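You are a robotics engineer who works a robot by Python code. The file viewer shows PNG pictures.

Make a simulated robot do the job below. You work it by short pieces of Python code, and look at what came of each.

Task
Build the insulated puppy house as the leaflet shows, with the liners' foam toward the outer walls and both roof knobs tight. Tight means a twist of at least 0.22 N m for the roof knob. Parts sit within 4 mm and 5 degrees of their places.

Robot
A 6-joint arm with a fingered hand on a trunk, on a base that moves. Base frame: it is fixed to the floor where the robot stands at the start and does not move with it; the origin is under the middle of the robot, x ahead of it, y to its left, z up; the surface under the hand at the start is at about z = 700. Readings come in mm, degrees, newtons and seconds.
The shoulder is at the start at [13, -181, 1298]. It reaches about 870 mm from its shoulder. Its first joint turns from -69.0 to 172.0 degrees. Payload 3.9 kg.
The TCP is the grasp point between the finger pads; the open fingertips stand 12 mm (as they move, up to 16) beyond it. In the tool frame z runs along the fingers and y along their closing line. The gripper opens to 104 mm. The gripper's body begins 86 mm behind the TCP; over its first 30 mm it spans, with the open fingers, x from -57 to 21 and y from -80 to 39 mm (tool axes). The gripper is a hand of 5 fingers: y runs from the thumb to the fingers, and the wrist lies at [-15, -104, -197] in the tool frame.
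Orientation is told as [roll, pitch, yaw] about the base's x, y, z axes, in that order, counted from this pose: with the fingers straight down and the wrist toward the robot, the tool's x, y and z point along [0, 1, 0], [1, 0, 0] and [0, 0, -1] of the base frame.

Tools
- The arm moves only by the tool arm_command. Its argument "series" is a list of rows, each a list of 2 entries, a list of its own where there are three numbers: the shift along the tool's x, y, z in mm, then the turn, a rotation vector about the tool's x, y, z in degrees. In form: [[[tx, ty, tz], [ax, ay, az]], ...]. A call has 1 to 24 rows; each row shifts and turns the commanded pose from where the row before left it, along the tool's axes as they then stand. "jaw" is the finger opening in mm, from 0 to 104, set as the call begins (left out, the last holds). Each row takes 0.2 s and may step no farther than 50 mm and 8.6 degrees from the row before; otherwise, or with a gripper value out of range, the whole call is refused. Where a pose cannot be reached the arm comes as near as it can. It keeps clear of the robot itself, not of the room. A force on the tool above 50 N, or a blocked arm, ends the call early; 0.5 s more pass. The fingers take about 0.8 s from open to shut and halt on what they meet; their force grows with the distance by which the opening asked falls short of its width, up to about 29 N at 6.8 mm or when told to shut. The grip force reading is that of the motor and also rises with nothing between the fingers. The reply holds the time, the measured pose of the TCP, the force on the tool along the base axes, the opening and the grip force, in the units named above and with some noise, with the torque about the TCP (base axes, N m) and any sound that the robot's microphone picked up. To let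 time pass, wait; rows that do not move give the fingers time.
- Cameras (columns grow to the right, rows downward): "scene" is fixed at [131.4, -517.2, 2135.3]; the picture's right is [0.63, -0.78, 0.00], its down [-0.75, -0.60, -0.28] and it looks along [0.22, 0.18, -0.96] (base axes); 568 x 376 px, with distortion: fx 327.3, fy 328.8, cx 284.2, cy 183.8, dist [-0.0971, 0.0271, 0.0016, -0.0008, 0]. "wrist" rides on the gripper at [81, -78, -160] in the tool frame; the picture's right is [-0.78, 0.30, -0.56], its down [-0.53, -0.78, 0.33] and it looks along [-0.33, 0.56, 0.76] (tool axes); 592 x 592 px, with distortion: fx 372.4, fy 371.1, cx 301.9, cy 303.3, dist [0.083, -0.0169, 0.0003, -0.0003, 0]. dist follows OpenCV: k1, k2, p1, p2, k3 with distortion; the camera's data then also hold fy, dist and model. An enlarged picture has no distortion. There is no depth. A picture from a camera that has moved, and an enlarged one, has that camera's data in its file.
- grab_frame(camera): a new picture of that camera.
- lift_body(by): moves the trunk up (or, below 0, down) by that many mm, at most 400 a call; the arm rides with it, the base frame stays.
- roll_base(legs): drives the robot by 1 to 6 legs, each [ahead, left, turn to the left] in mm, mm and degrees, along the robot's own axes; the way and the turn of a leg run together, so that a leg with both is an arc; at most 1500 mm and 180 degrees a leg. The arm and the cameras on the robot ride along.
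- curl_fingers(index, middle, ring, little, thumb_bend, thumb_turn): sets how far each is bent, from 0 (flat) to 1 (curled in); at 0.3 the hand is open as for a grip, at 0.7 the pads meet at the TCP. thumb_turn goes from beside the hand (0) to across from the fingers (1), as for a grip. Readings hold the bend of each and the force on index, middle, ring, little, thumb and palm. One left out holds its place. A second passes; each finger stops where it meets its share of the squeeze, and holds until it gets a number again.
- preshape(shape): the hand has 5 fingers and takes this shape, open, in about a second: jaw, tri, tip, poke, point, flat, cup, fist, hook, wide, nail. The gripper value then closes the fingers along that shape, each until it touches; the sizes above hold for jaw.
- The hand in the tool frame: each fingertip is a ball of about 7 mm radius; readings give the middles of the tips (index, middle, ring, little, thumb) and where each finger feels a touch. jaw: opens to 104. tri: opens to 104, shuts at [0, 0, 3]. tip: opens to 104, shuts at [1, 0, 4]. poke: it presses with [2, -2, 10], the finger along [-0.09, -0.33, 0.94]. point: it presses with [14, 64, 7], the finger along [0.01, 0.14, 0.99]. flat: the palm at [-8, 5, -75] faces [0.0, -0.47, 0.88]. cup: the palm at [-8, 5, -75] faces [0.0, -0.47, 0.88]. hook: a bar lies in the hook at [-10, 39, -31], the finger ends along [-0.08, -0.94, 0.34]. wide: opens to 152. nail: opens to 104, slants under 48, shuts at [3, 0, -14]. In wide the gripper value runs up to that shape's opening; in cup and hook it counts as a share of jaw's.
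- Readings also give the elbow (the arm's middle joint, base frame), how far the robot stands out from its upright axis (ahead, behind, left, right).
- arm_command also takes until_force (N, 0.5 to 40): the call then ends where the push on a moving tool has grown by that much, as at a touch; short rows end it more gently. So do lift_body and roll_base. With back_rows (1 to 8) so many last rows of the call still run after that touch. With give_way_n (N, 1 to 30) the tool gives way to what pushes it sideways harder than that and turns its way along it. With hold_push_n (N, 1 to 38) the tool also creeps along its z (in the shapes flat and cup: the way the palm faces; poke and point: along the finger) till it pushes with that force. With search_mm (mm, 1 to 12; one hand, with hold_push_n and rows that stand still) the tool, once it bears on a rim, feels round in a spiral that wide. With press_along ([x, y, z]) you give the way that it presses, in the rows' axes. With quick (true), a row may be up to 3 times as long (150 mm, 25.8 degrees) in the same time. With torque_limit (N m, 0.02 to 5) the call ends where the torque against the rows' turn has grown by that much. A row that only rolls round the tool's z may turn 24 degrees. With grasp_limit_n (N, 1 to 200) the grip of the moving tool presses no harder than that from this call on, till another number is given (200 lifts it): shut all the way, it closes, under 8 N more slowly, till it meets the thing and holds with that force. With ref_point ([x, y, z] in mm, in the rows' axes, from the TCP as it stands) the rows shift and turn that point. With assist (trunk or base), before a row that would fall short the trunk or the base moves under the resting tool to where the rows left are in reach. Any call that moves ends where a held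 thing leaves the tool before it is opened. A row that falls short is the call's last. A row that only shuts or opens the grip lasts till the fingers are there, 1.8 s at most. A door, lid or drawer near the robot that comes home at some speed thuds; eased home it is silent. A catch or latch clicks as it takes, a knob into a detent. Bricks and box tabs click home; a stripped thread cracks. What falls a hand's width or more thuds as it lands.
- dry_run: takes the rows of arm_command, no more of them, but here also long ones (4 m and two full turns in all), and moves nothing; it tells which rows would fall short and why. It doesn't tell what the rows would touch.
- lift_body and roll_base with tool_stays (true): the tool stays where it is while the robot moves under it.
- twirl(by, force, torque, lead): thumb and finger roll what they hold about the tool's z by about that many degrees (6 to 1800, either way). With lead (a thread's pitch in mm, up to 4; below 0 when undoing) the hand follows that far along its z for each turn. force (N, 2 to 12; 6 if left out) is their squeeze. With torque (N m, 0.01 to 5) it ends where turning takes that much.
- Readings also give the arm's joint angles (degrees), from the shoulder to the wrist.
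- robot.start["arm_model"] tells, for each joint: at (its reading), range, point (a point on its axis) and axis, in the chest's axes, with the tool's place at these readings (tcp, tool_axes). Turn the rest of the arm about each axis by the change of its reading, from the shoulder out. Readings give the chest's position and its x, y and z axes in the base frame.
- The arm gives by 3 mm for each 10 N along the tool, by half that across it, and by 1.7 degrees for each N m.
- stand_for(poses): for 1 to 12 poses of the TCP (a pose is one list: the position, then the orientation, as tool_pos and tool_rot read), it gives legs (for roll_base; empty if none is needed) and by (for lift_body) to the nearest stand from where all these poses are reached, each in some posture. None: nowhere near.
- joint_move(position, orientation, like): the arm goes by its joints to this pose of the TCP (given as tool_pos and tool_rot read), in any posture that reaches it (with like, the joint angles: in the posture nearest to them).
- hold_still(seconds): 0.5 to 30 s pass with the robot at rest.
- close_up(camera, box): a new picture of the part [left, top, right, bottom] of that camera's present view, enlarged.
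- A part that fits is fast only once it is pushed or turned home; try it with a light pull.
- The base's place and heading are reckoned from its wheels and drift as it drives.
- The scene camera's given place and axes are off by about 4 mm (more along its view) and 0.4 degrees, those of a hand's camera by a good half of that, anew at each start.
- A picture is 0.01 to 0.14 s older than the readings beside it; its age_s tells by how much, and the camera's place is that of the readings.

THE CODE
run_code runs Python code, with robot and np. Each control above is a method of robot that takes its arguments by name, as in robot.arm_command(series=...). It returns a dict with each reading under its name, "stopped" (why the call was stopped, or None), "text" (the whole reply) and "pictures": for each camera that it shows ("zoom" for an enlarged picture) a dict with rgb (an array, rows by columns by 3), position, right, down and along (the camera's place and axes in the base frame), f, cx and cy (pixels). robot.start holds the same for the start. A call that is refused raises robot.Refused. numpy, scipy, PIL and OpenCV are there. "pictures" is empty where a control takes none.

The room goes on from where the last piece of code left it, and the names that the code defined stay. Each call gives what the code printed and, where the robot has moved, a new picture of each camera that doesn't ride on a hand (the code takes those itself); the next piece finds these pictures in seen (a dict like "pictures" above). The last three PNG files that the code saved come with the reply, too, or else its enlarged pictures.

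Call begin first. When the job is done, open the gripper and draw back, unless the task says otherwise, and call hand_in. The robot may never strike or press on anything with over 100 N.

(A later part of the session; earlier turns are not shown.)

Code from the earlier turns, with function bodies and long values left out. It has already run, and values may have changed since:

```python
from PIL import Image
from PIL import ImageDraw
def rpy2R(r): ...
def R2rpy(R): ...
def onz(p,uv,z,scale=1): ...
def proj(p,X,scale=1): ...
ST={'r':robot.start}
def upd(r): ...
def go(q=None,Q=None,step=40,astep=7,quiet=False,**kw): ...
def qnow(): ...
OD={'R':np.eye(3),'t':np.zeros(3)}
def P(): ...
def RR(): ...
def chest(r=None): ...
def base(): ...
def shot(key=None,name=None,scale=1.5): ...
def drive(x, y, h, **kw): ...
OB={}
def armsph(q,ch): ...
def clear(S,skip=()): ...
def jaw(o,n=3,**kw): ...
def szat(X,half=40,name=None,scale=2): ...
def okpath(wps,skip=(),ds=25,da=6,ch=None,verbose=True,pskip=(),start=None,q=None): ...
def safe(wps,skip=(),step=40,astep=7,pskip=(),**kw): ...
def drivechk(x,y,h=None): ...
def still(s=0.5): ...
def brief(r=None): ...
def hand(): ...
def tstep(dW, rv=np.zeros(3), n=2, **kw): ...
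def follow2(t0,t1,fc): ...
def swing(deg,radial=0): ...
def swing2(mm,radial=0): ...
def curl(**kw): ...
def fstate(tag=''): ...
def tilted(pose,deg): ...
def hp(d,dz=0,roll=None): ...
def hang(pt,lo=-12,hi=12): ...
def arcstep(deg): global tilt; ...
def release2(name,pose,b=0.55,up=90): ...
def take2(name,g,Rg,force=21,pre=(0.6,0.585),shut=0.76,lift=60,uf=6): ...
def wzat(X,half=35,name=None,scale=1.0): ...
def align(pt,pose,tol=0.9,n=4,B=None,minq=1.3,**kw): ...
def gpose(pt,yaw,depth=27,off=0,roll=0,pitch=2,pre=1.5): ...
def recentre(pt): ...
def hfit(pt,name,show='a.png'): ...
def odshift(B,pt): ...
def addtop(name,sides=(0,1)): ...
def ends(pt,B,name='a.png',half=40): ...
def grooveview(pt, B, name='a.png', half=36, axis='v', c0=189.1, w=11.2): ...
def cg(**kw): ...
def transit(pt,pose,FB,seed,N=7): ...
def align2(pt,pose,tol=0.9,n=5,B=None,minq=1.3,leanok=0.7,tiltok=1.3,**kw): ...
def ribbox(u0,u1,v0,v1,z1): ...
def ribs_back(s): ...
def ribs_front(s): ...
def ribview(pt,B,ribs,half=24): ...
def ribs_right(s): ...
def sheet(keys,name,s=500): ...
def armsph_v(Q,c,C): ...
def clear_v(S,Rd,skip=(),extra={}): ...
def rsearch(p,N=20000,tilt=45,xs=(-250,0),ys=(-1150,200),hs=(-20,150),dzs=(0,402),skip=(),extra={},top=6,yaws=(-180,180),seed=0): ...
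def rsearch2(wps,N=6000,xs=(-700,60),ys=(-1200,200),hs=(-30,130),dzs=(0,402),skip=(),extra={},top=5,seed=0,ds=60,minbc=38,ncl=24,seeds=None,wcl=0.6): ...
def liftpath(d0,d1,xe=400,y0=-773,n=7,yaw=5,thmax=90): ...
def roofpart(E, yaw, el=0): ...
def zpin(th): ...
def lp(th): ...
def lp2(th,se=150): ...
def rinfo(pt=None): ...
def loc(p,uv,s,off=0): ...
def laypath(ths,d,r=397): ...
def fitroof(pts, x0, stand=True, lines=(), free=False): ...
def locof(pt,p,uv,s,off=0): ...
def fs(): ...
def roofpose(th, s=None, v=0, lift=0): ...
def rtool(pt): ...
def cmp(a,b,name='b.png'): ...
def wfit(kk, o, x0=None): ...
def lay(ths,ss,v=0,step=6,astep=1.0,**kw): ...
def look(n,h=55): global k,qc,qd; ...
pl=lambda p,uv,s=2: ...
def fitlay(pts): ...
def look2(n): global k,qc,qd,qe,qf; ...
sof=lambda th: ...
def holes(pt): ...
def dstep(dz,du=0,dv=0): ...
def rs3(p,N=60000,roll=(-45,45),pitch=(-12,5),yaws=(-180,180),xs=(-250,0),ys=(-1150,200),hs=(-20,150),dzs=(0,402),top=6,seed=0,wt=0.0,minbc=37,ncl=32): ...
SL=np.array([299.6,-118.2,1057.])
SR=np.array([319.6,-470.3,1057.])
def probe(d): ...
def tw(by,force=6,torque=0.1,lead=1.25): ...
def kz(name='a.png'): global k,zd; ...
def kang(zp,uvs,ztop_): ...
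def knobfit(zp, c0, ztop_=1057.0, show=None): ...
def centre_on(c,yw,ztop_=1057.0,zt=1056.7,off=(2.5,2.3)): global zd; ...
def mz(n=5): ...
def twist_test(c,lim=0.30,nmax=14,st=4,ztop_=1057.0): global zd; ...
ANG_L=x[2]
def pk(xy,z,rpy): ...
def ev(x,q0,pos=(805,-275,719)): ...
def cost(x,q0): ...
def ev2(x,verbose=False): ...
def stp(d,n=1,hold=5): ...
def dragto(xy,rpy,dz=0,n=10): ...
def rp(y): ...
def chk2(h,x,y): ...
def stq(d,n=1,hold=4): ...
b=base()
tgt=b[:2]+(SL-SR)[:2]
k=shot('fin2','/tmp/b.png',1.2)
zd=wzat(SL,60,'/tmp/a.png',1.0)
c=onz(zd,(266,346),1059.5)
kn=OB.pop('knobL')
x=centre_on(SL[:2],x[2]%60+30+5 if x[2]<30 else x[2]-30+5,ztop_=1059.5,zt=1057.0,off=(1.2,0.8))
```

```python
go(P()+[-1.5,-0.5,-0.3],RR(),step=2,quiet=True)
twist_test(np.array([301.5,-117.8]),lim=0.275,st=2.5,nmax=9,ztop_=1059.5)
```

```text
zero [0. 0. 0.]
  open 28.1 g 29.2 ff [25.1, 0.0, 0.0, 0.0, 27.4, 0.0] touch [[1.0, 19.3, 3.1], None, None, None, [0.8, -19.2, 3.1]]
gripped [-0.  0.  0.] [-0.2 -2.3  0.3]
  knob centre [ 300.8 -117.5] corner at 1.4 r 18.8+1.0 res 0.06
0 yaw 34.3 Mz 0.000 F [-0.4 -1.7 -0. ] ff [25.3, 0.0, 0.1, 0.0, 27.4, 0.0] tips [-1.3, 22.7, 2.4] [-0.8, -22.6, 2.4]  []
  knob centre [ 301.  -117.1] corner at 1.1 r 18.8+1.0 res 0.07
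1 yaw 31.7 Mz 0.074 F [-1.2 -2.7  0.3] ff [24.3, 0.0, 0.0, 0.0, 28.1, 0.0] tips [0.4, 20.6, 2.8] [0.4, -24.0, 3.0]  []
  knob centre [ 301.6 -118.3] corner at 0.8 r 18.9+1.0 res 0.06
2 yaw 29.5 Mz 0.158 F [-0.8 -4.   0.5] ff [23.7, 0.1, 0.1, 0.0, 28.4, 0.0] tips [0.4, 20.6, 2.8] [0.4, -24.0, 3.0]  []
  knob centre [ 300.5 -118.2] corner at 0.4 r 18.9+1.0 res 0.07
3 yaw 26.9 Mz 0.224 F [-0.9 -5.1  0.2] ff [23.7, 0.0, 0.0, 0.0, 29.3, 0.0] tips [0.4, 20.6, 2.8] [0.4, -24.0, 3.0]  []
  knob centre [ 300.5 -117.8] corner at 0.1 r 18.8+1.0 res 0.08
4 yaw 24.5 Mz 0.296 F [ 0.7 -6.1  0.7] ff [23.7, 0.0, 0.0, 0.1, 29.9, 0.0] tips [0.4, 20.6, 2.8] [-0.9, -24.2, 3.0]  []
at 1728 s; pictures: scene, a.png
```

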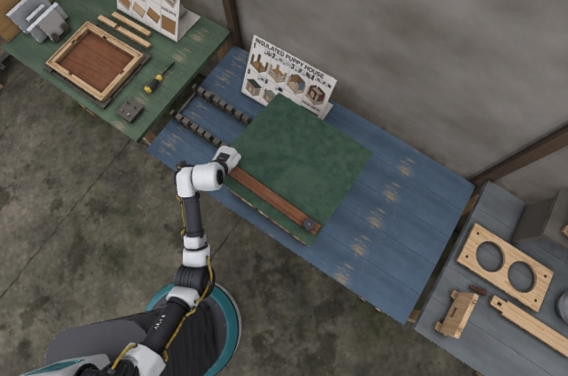

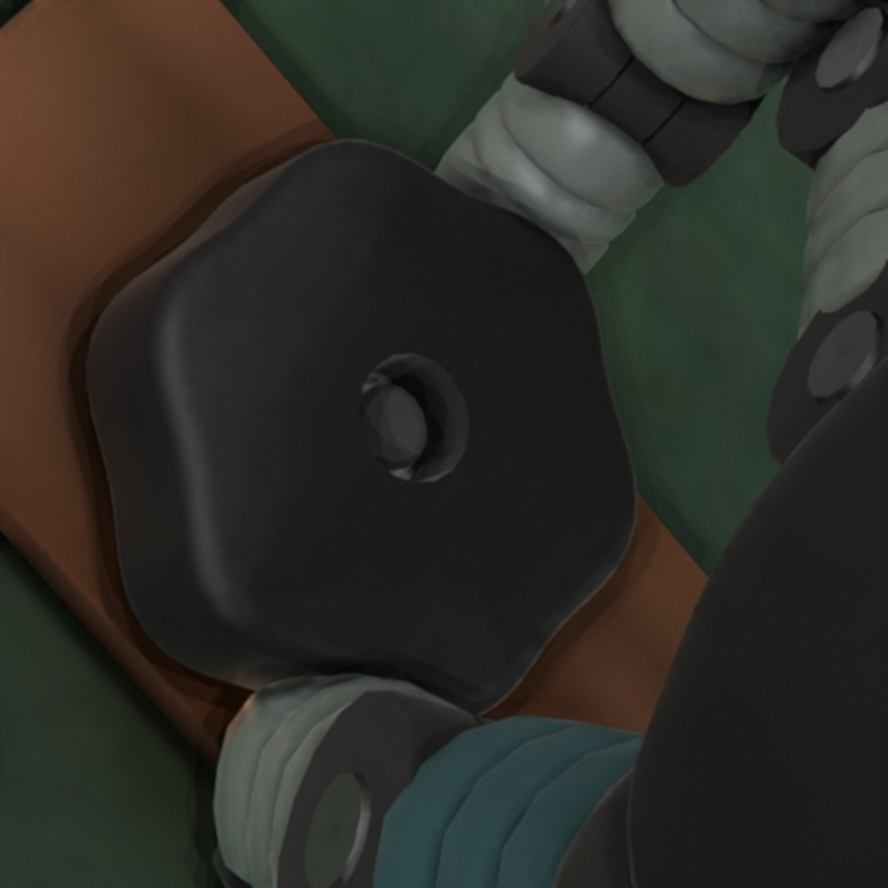

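```python
jaw(56,5); go(P()+[0,0,25],RR(),step=6,quiet=True); kz('/tmp/a.png'); x=knobfit(zd,np.r_[301,-118,1059.5],1059.5)
OB['knobL']=kn
safe([(np.array([286,-115,1150.]),rpy2R([0,0,20]))],step=15,astep=4)
b=base()
if drivechk(-720,-470)>30: drive(-720,-470,b[2])
print(P(),qnow())
```

```text
knob centre [ 300.4 -118.2] corner at 1.0 r 18.9+0.9 res 0.03
  check: margin 19 err 0 sig 123 dq 4 arm 57 knobL 32  q [ 48.  23.  82.   5. -96.  20.]
t 1732.9 W [ 286.2 -113.6 1151.6] H [-179.7  181.8 1151.6] rpy [ 0.1  0.  19.8] F [ 0.5  0.5 -0.1] M [-0.01, -0.01, 0.01] open 57.2 g 0.1  
drive: arm 131 knobL 32 part 1000000000  base 455
t 1735.6 W [ -13.5 -297.6 1150.9] H [-489.    14.5 1150.9] rpy [ 0.1  0.1 19.9] F [-0.8 -0.3  0. ] M [-0.03, 0.02, 0.01] open 57.2 g 0.1  
base [-723.4 -470.5   50.5] stands out [640.0, 304.0, 284.0, 500.0]
[ -13.5 -297.6 1150.9] [ 48.6  22.1  82.2   3.5 -97.   19.9]
at 1736 s; pictures: scene, a.png
```

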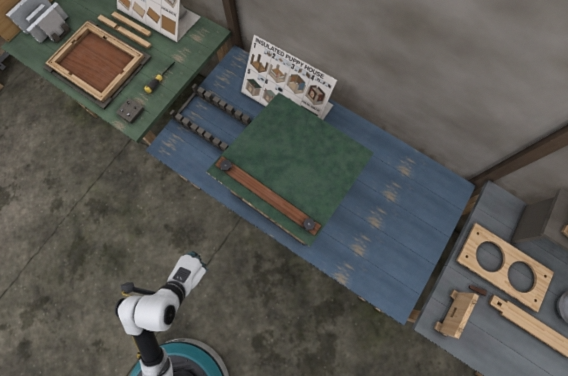

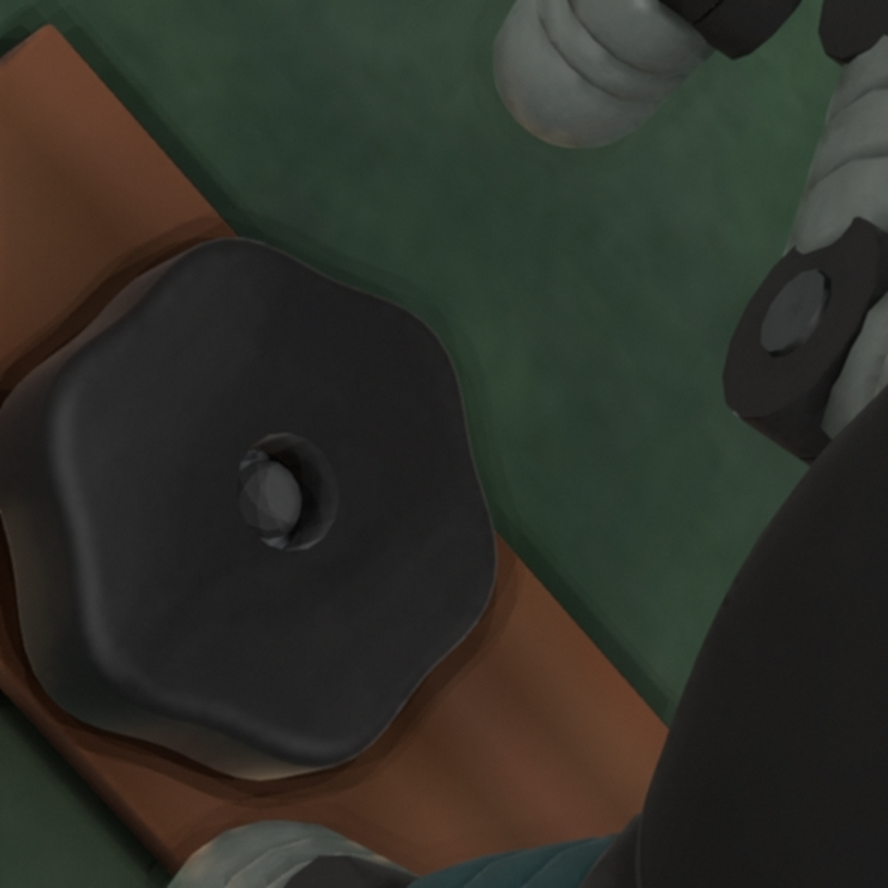

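```python
Rv=rpy2R([0,-42,35]); print(Rv@np.array([-0.33,0.56,0.76]))
pv=np.array([60,-300,900.])
if okpath([(np.array([20,-300,1100.]),Rv),(pv,Rv)]):
    safe([(np.array([20,-300,1100.]),Rv),(pv,Rv)],step=30,astep=5); still()
    k=shot('fin3','/tmp/a.png',1.7); ST['k']=k
    zs=szat(np.array([470,-290,950.]),95,'/tmp/c.png',2)
```

```text
[ 0.9  0.3 -0.2]
  check: margin 18 err 17 sig 3 dq 31 arm 172 roof 34  q [25. 22. 47. 15.  4.  5.]
at 1736 s; pictures: none, as the robot has not moved
```

```python
for rp_,pv in (([0,-25,35],[0,-300,950]),([0,-30,30],[-30,-300,980]),([0,-20,30],[-30,-320,930]),([0,-35,20],[-40,-320,1020])):
    Rv=rpy2R(rp_); print(rp_,pv,Rv@np.array([-0.33,0.56,0.76]),np.array(pv)+Rv@np.array([81,-78,-160])); okpath([(np.array(pv,float),Rv)])
```

```text
[0, -25, 35] [0, -300, 950] [ 0.9  0.2 -0.5] [-159.8 -313.  1062. ]
  check: margin 18 err 0 sig 121 dq 8 arm 206 roof 34  q [ 16.  25.  80.   7. -36.  19.]
[0, -30, 30] [-30, -300, 980] [ 0.9  0.1 -0.4] [-198.3 -303.6 1079.6]
  check: margin 18 err 0 sig 121 dq 11 arm 237 roof 34  q [ 10.  22.  89.  -9. -38.  34.]
[0, -20, 30] [-30, -320, 930] [ 0.8  0.1 -0.5] [-181.4 -313.9 1053.7]
  check: margin 18 err 0 sig 129 dq 7 arm 226 roof 34  q [ 11.  23.  85.   0. -43.  27.]
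[0, -35, 20] [-40, -320, 1020] [ 1.  -0.  -0.3] [-214.  -297.1 1106.3]
  check: margin 18 err 0 sig 123 dq 11 arm 254 roof 34  q [  8.  21.  96. -26. -45.  48.]
at 1736 s; pictures: none, as the robot has not moved
```

```python
Rv=rpy2R([0,-26,32]); safe([(np.array([-20,-310,940.]),Rv)],step=25,astep=4); still()
k=shot('fin3','/tmp/a.png',1.7); ST['k']=k
zd=wzat(np.array([290,-295,960.]),170,'/tmp/b.png',1.6)
zs=szat(np.array([470,-290,950.]),95,'/tmp/c.png',2)
```

```text
check: margin 18 err 0 sig 117 dq 9 arm 224 roof 34  q [ 11.  23.  83.  -2. -35.  28.]
t 1738.6 W [ -20.7 -311.1  941.6] H [-496.9    1.4  941.6] rpy [ -0.3 -25.8  32. ] F [-1.  -0.  -0.2] M [0.01, -0.05, -0.02] open 57.2 g 0.0
at 1739 s; pictures: scene, a.png, b.png, c.png
```

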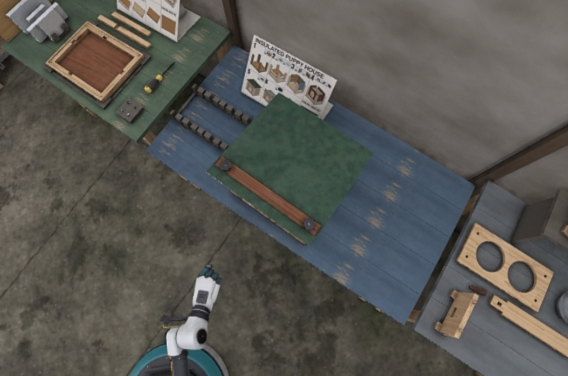

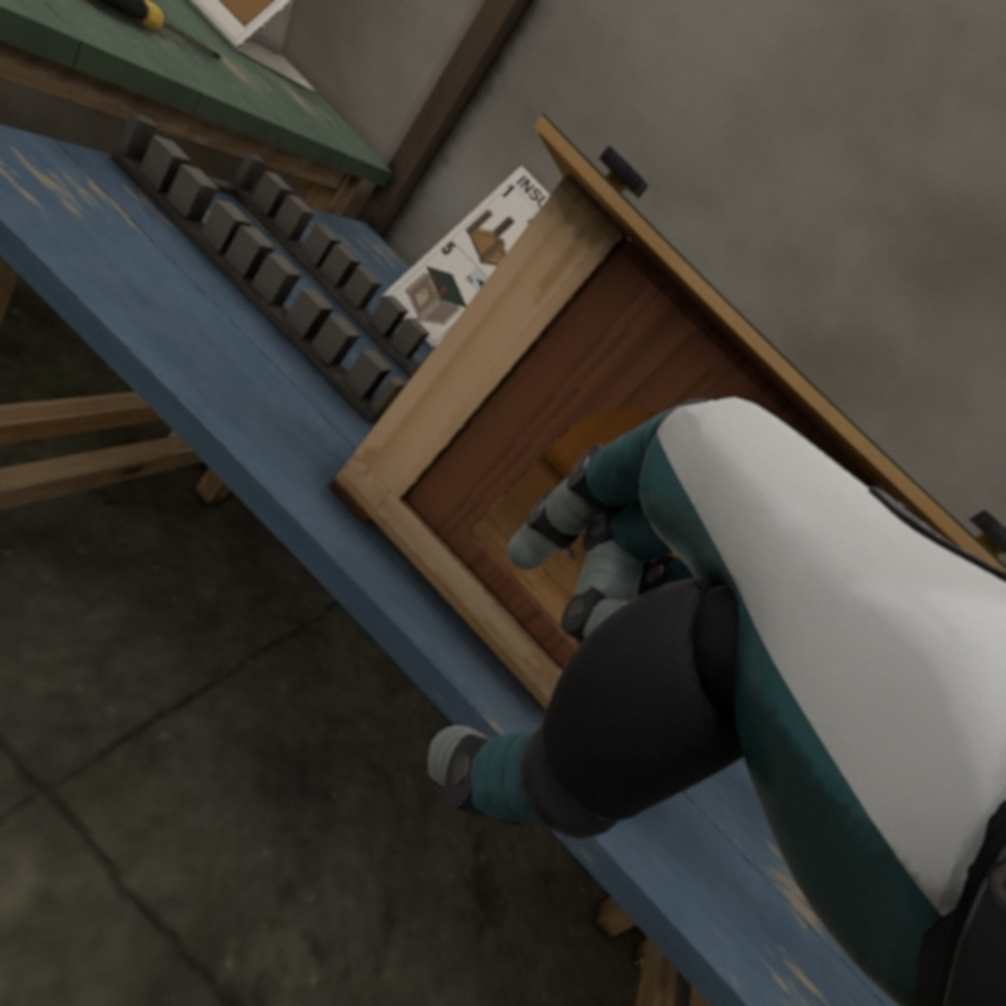

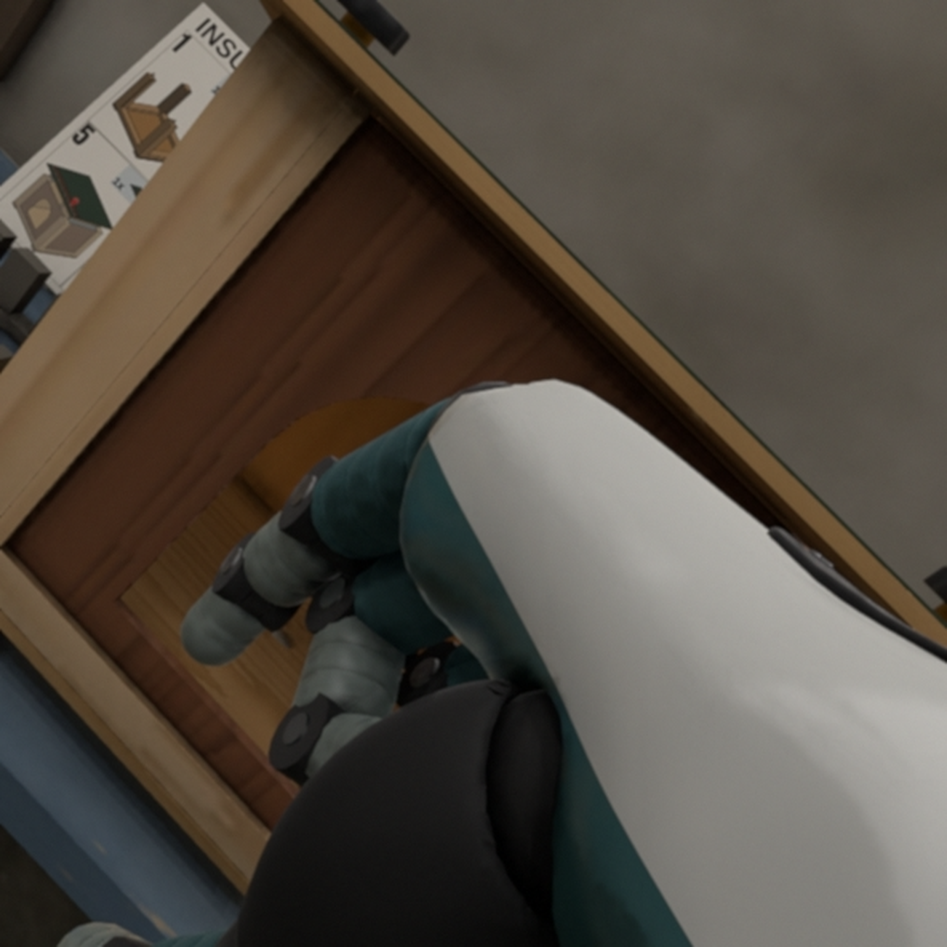

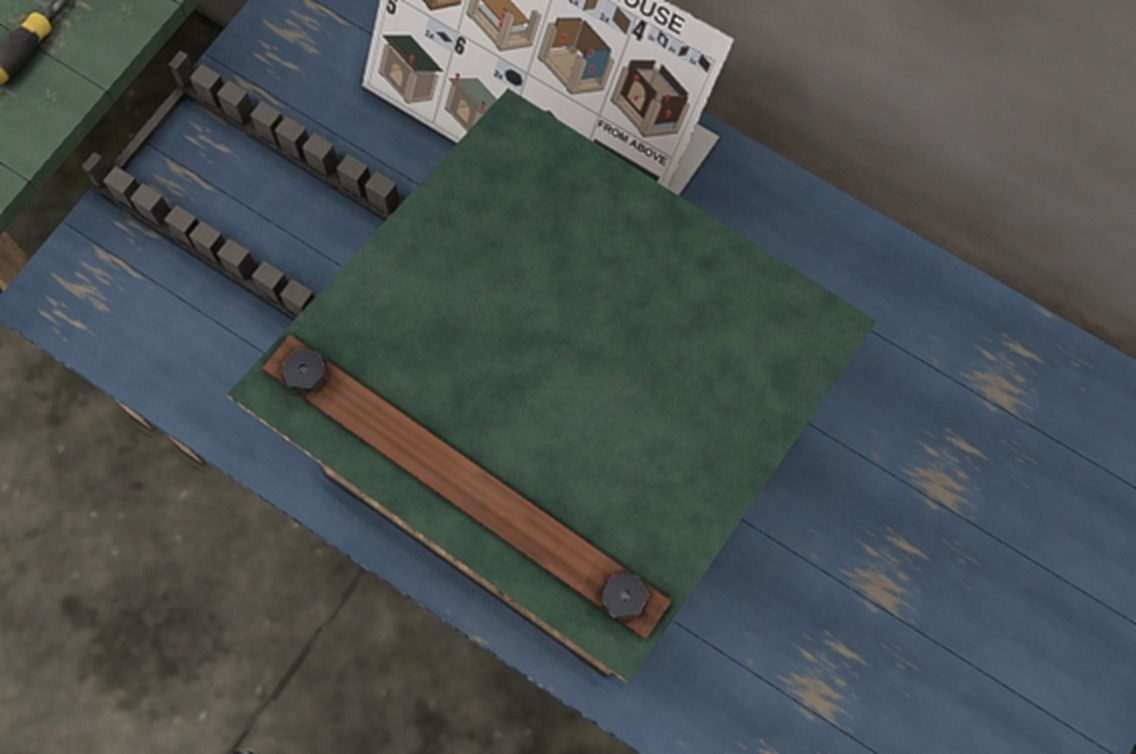

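```python
Rv=rpy2R([0,-30,12]); 
if okpath([(np.array([10,-370,1000.]),Rv)]): safe([(np.array([10,-370,1000.]),Rv)],step=25,astep=4)
still(); k=shot('fin4','/tmp/a.png',1.5); ST['k']=k; print(k['position'])
z1=wzat(SL-[0,0,12],40); z2=wzat(SR-[0,0,12],40)
Image.fromarray(np.hstack([z1['rgb'],z2['rgb']])).save('/tmp/b.png')
sc=robot.grab_frame(camera='scene')['pictures']['scene']['rgb']; s0=robot.start['pictures']['scene']['rgb']
Image.fromarray(np.vstack([s0,sc])).resize((852,1128),Image.LANCZOS).save('/tmp/c.png')
```

```text
check: margin 46 err 0 sig 119 dq 8 arm 221 roof 33  q [ 10.  27.  88. -22. -48.  54.]
  check: margin 46 err 0 sig 119 dq 8 arm 221 roof 33  q [ 10.  27.  88. -22. -48.  54.]
t 1740.8 W [  11.1 -369.4 1000.6] H [-468.3  -58.6 1000.6] rpy [  0.4 -30.   11.8] F [ 0.6 -0.3 -0.2] M [0.0, 0.01, -0.02] open 57.2 g 0.1  
[-149.7 -321.3 1100.3]
at 1741 s; pictures: scene, a.png, b.png, c.png
```

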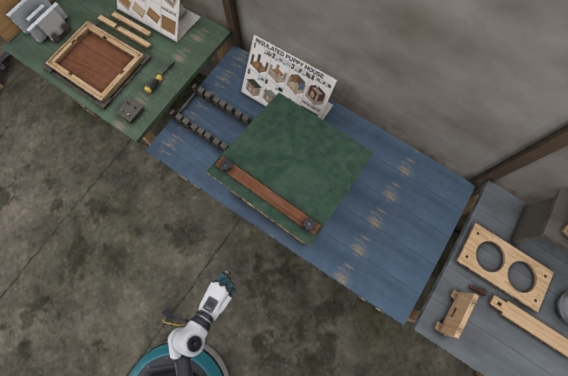

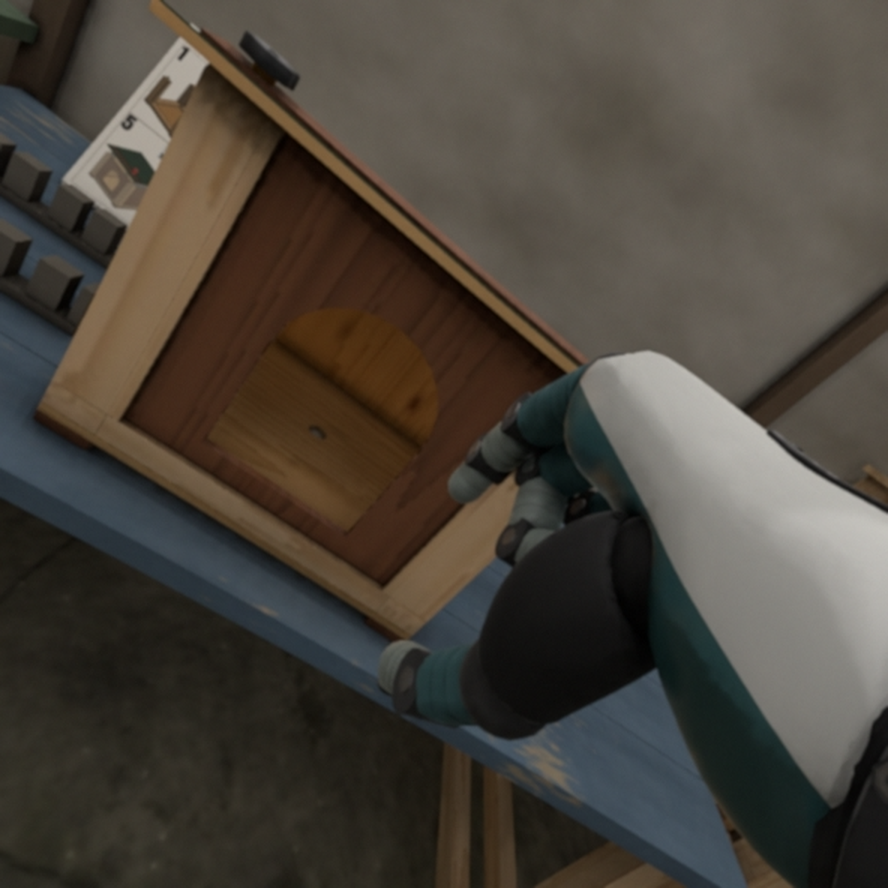

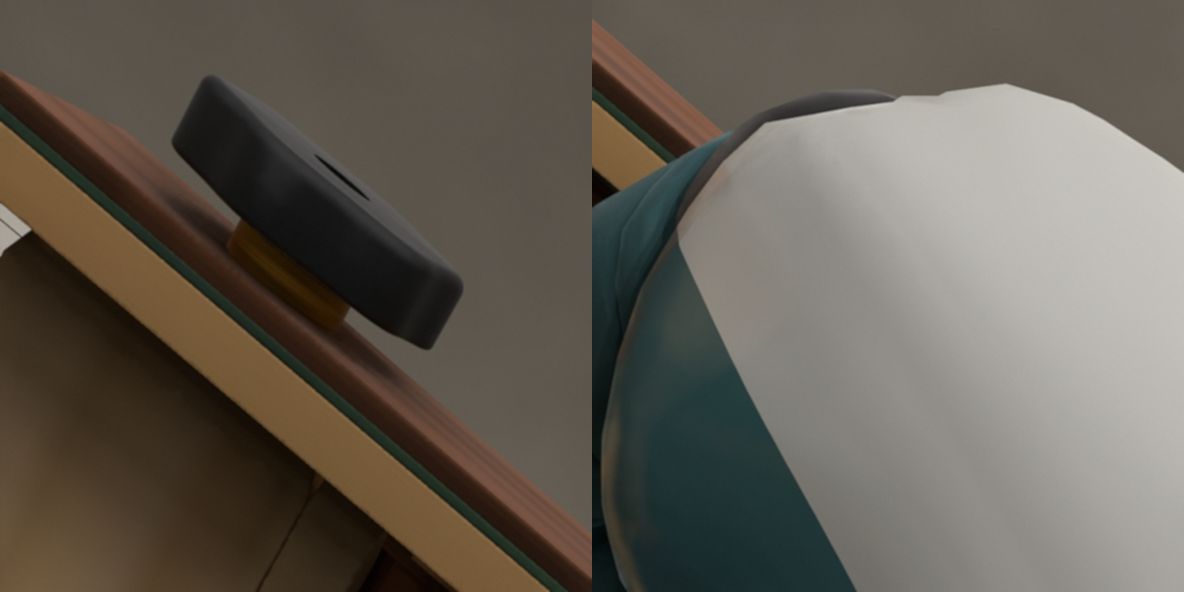

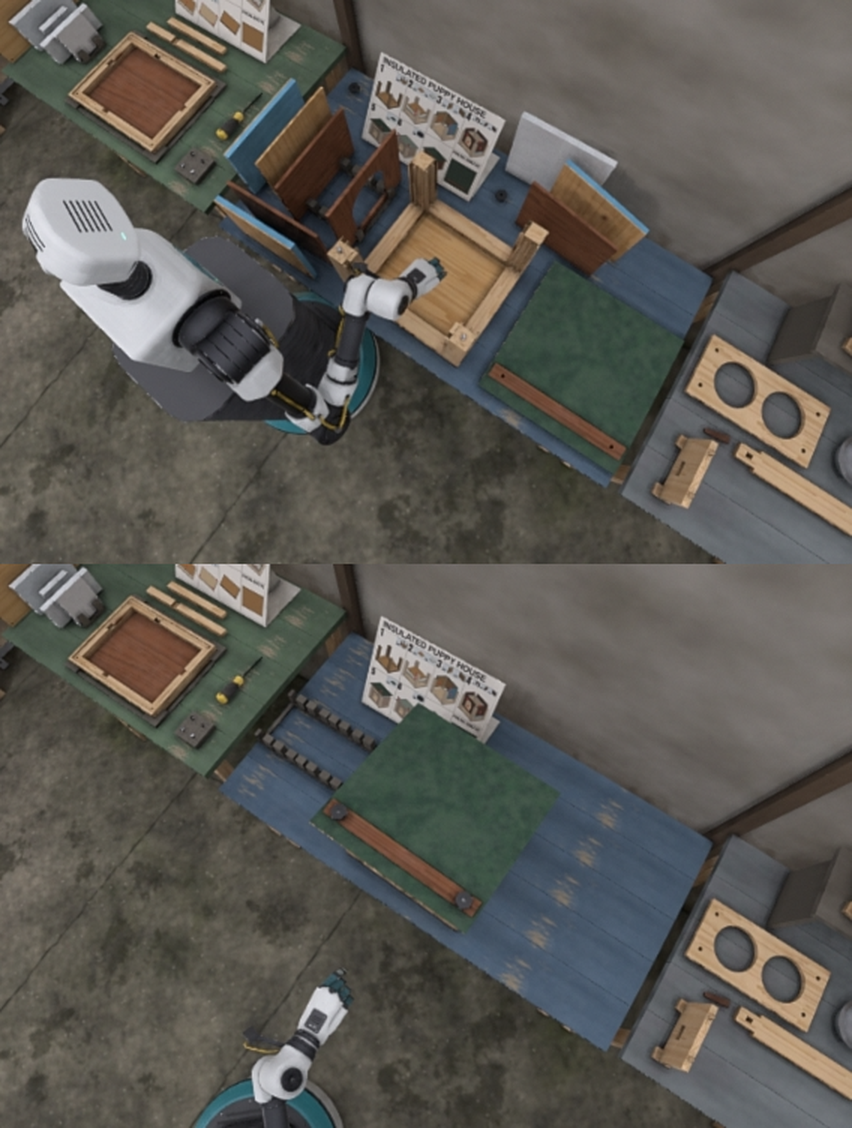

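```python
Rv=rpy2R([0,-30,-8]); pv=np.array([20,-470,1005.])
if okpath([(pv,Rv)]): safe([(pv,Rv)],step=25,astep=4)
still(); k=shot('fin5','/tmp/a.png',1.5); ST['k']=k; print(k['position'])
z2=wzat(SR-[0,0,12],40,'/tmp/b.png',1.2)
zs=szat(np.array([490,-285,980.]),85)
c,Rr,h=OB['roof']; print(c,h,R2rpy(Rr) if False else '')
I=Image.fromarray(zs['rgb']).resize((1136,752),Image.LANCZOS); D=ImageDraw.Draw(I)
for s in np.array(np.meshgrid([-1,1],[-1,1],[-1,1])).T.reshape(-1,3):
    X=c+Rr@(h*s); u=proj(zs,X,2)[0]; D.ellipse([u[0]-3,u[1]-3,u[0]+3,u[1]+3],outline=(255,0,0))
I.save('/tmp/c.png')
```

```text
check: margin 50 err 0 sig 131 dq 4 arm 220 roof 33  q [  5.  34.  90. -27. -63.  72.]
  check: margin 50 err 0 sig 131 dq 4 arm 220 roof 33  q [  5.  34.  90. -27. -63.  72.]
t 1743.0 W [  18.7 -471.  1003.3] H [-466.3 -160.5 1003.3] rpy [  0.3 -30.   -8.2] F [ 0.2  0.2 -0.3] M [0.02, -0.02, -0.02] open 57.2 g 0.1  
[-114.1 -369.9 1104.6]
[ 467.  -285.8 1011.9] [219. 222.   7.]
at 1744 s; pictures: scene, a.png, b.png, c.png
```

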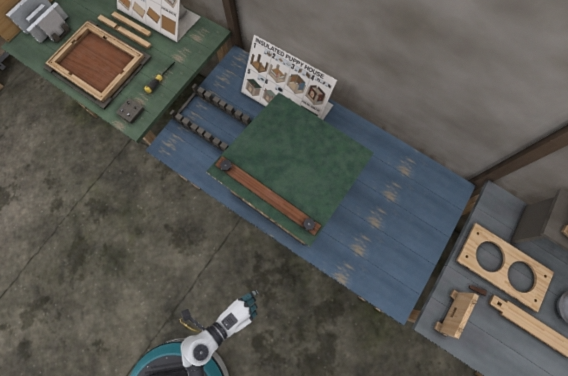

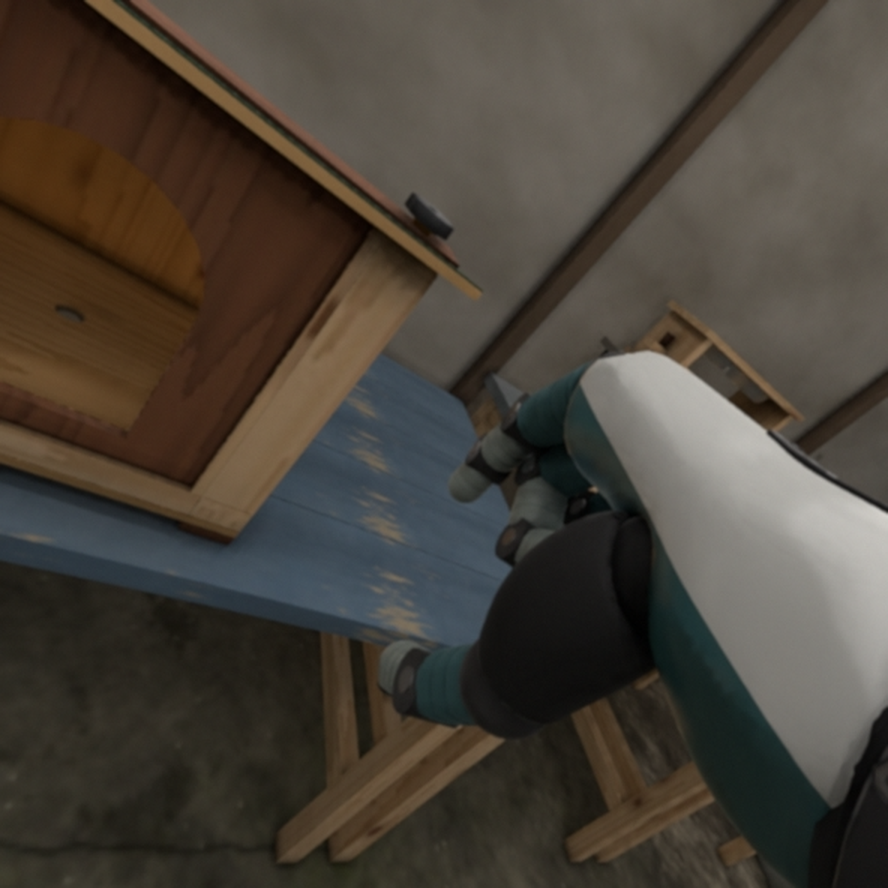

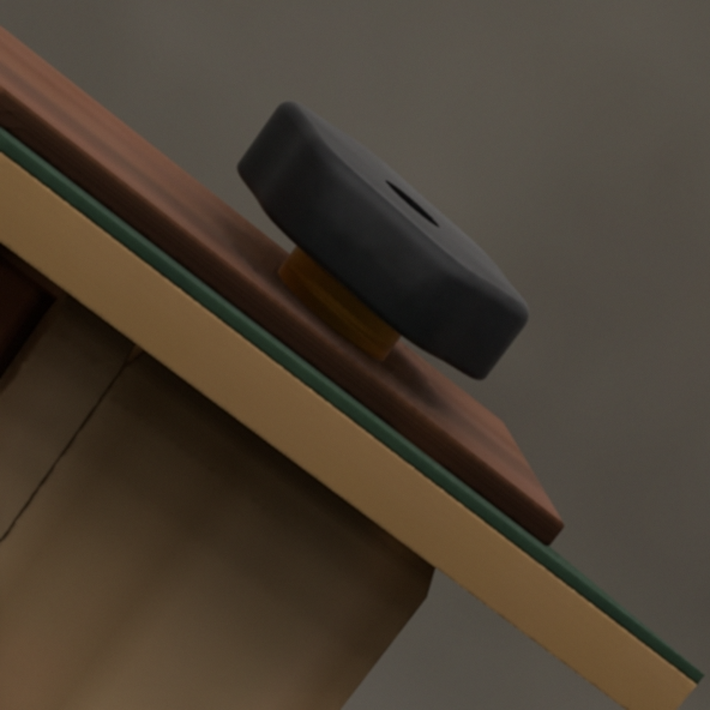

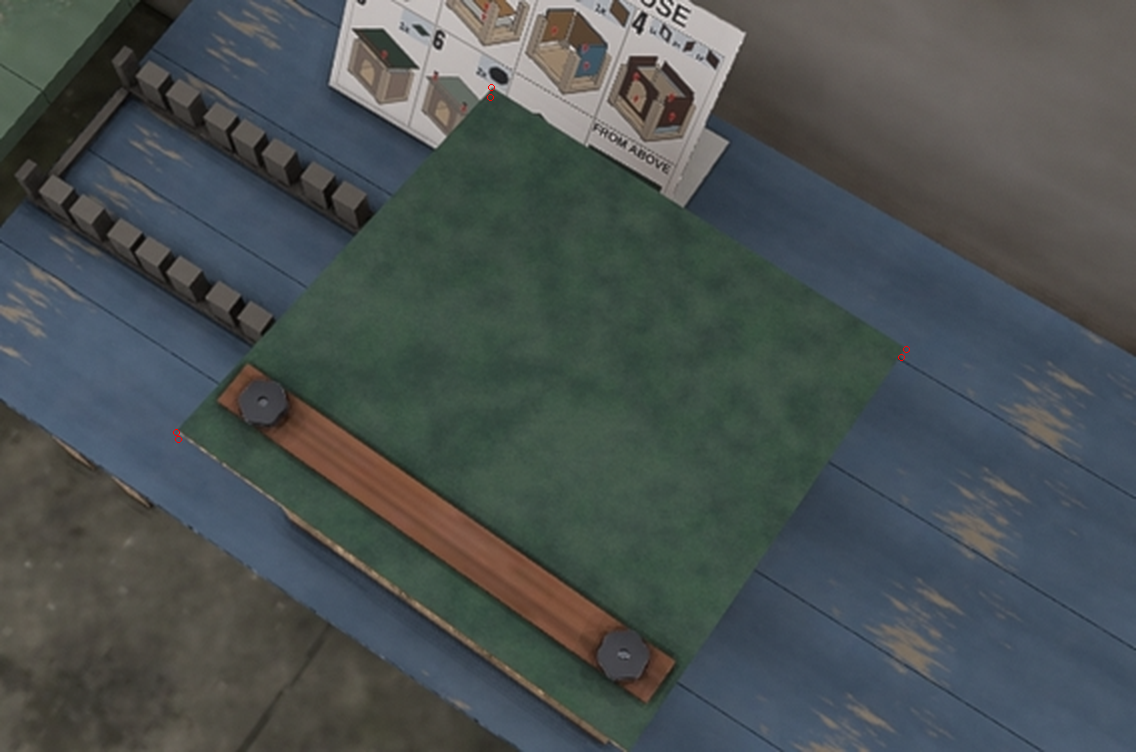

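```python
upd(robot.preshape(shape='jaw')); jaw(104,5); still(1.0); brief(); hand(); print(clear(armsph(qnow(),chest())))
```

```text
t 1746.8 W [  20.3 -469.7 1004.2] H [-464.6 -159.2 1004.2] rpy [  0.3 -30.   -8.2] F [-0.7  1.1  0.4] M [0.01, -0.02, 0.01] open 98.1 g 0.0  
   !! mean force: [0.12, 0.06, -0.07]
  open 98.1 g 0.0 ff [0.1, 0.1, 0.0, 0.0, 0.1, 0.0] touch None
(224.12785797738653, 'roof', 32)
at 1747 s; pictures: scene
```

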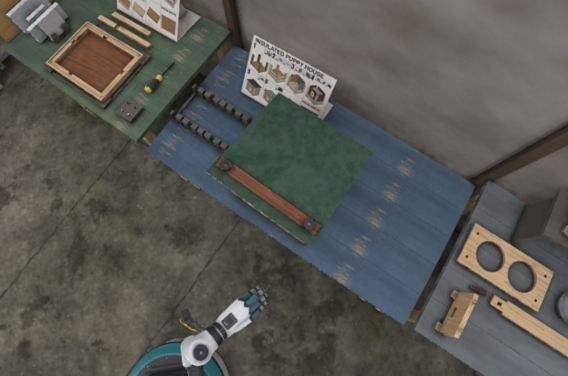

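Request:
hand_in()

```text
Handed in.
```

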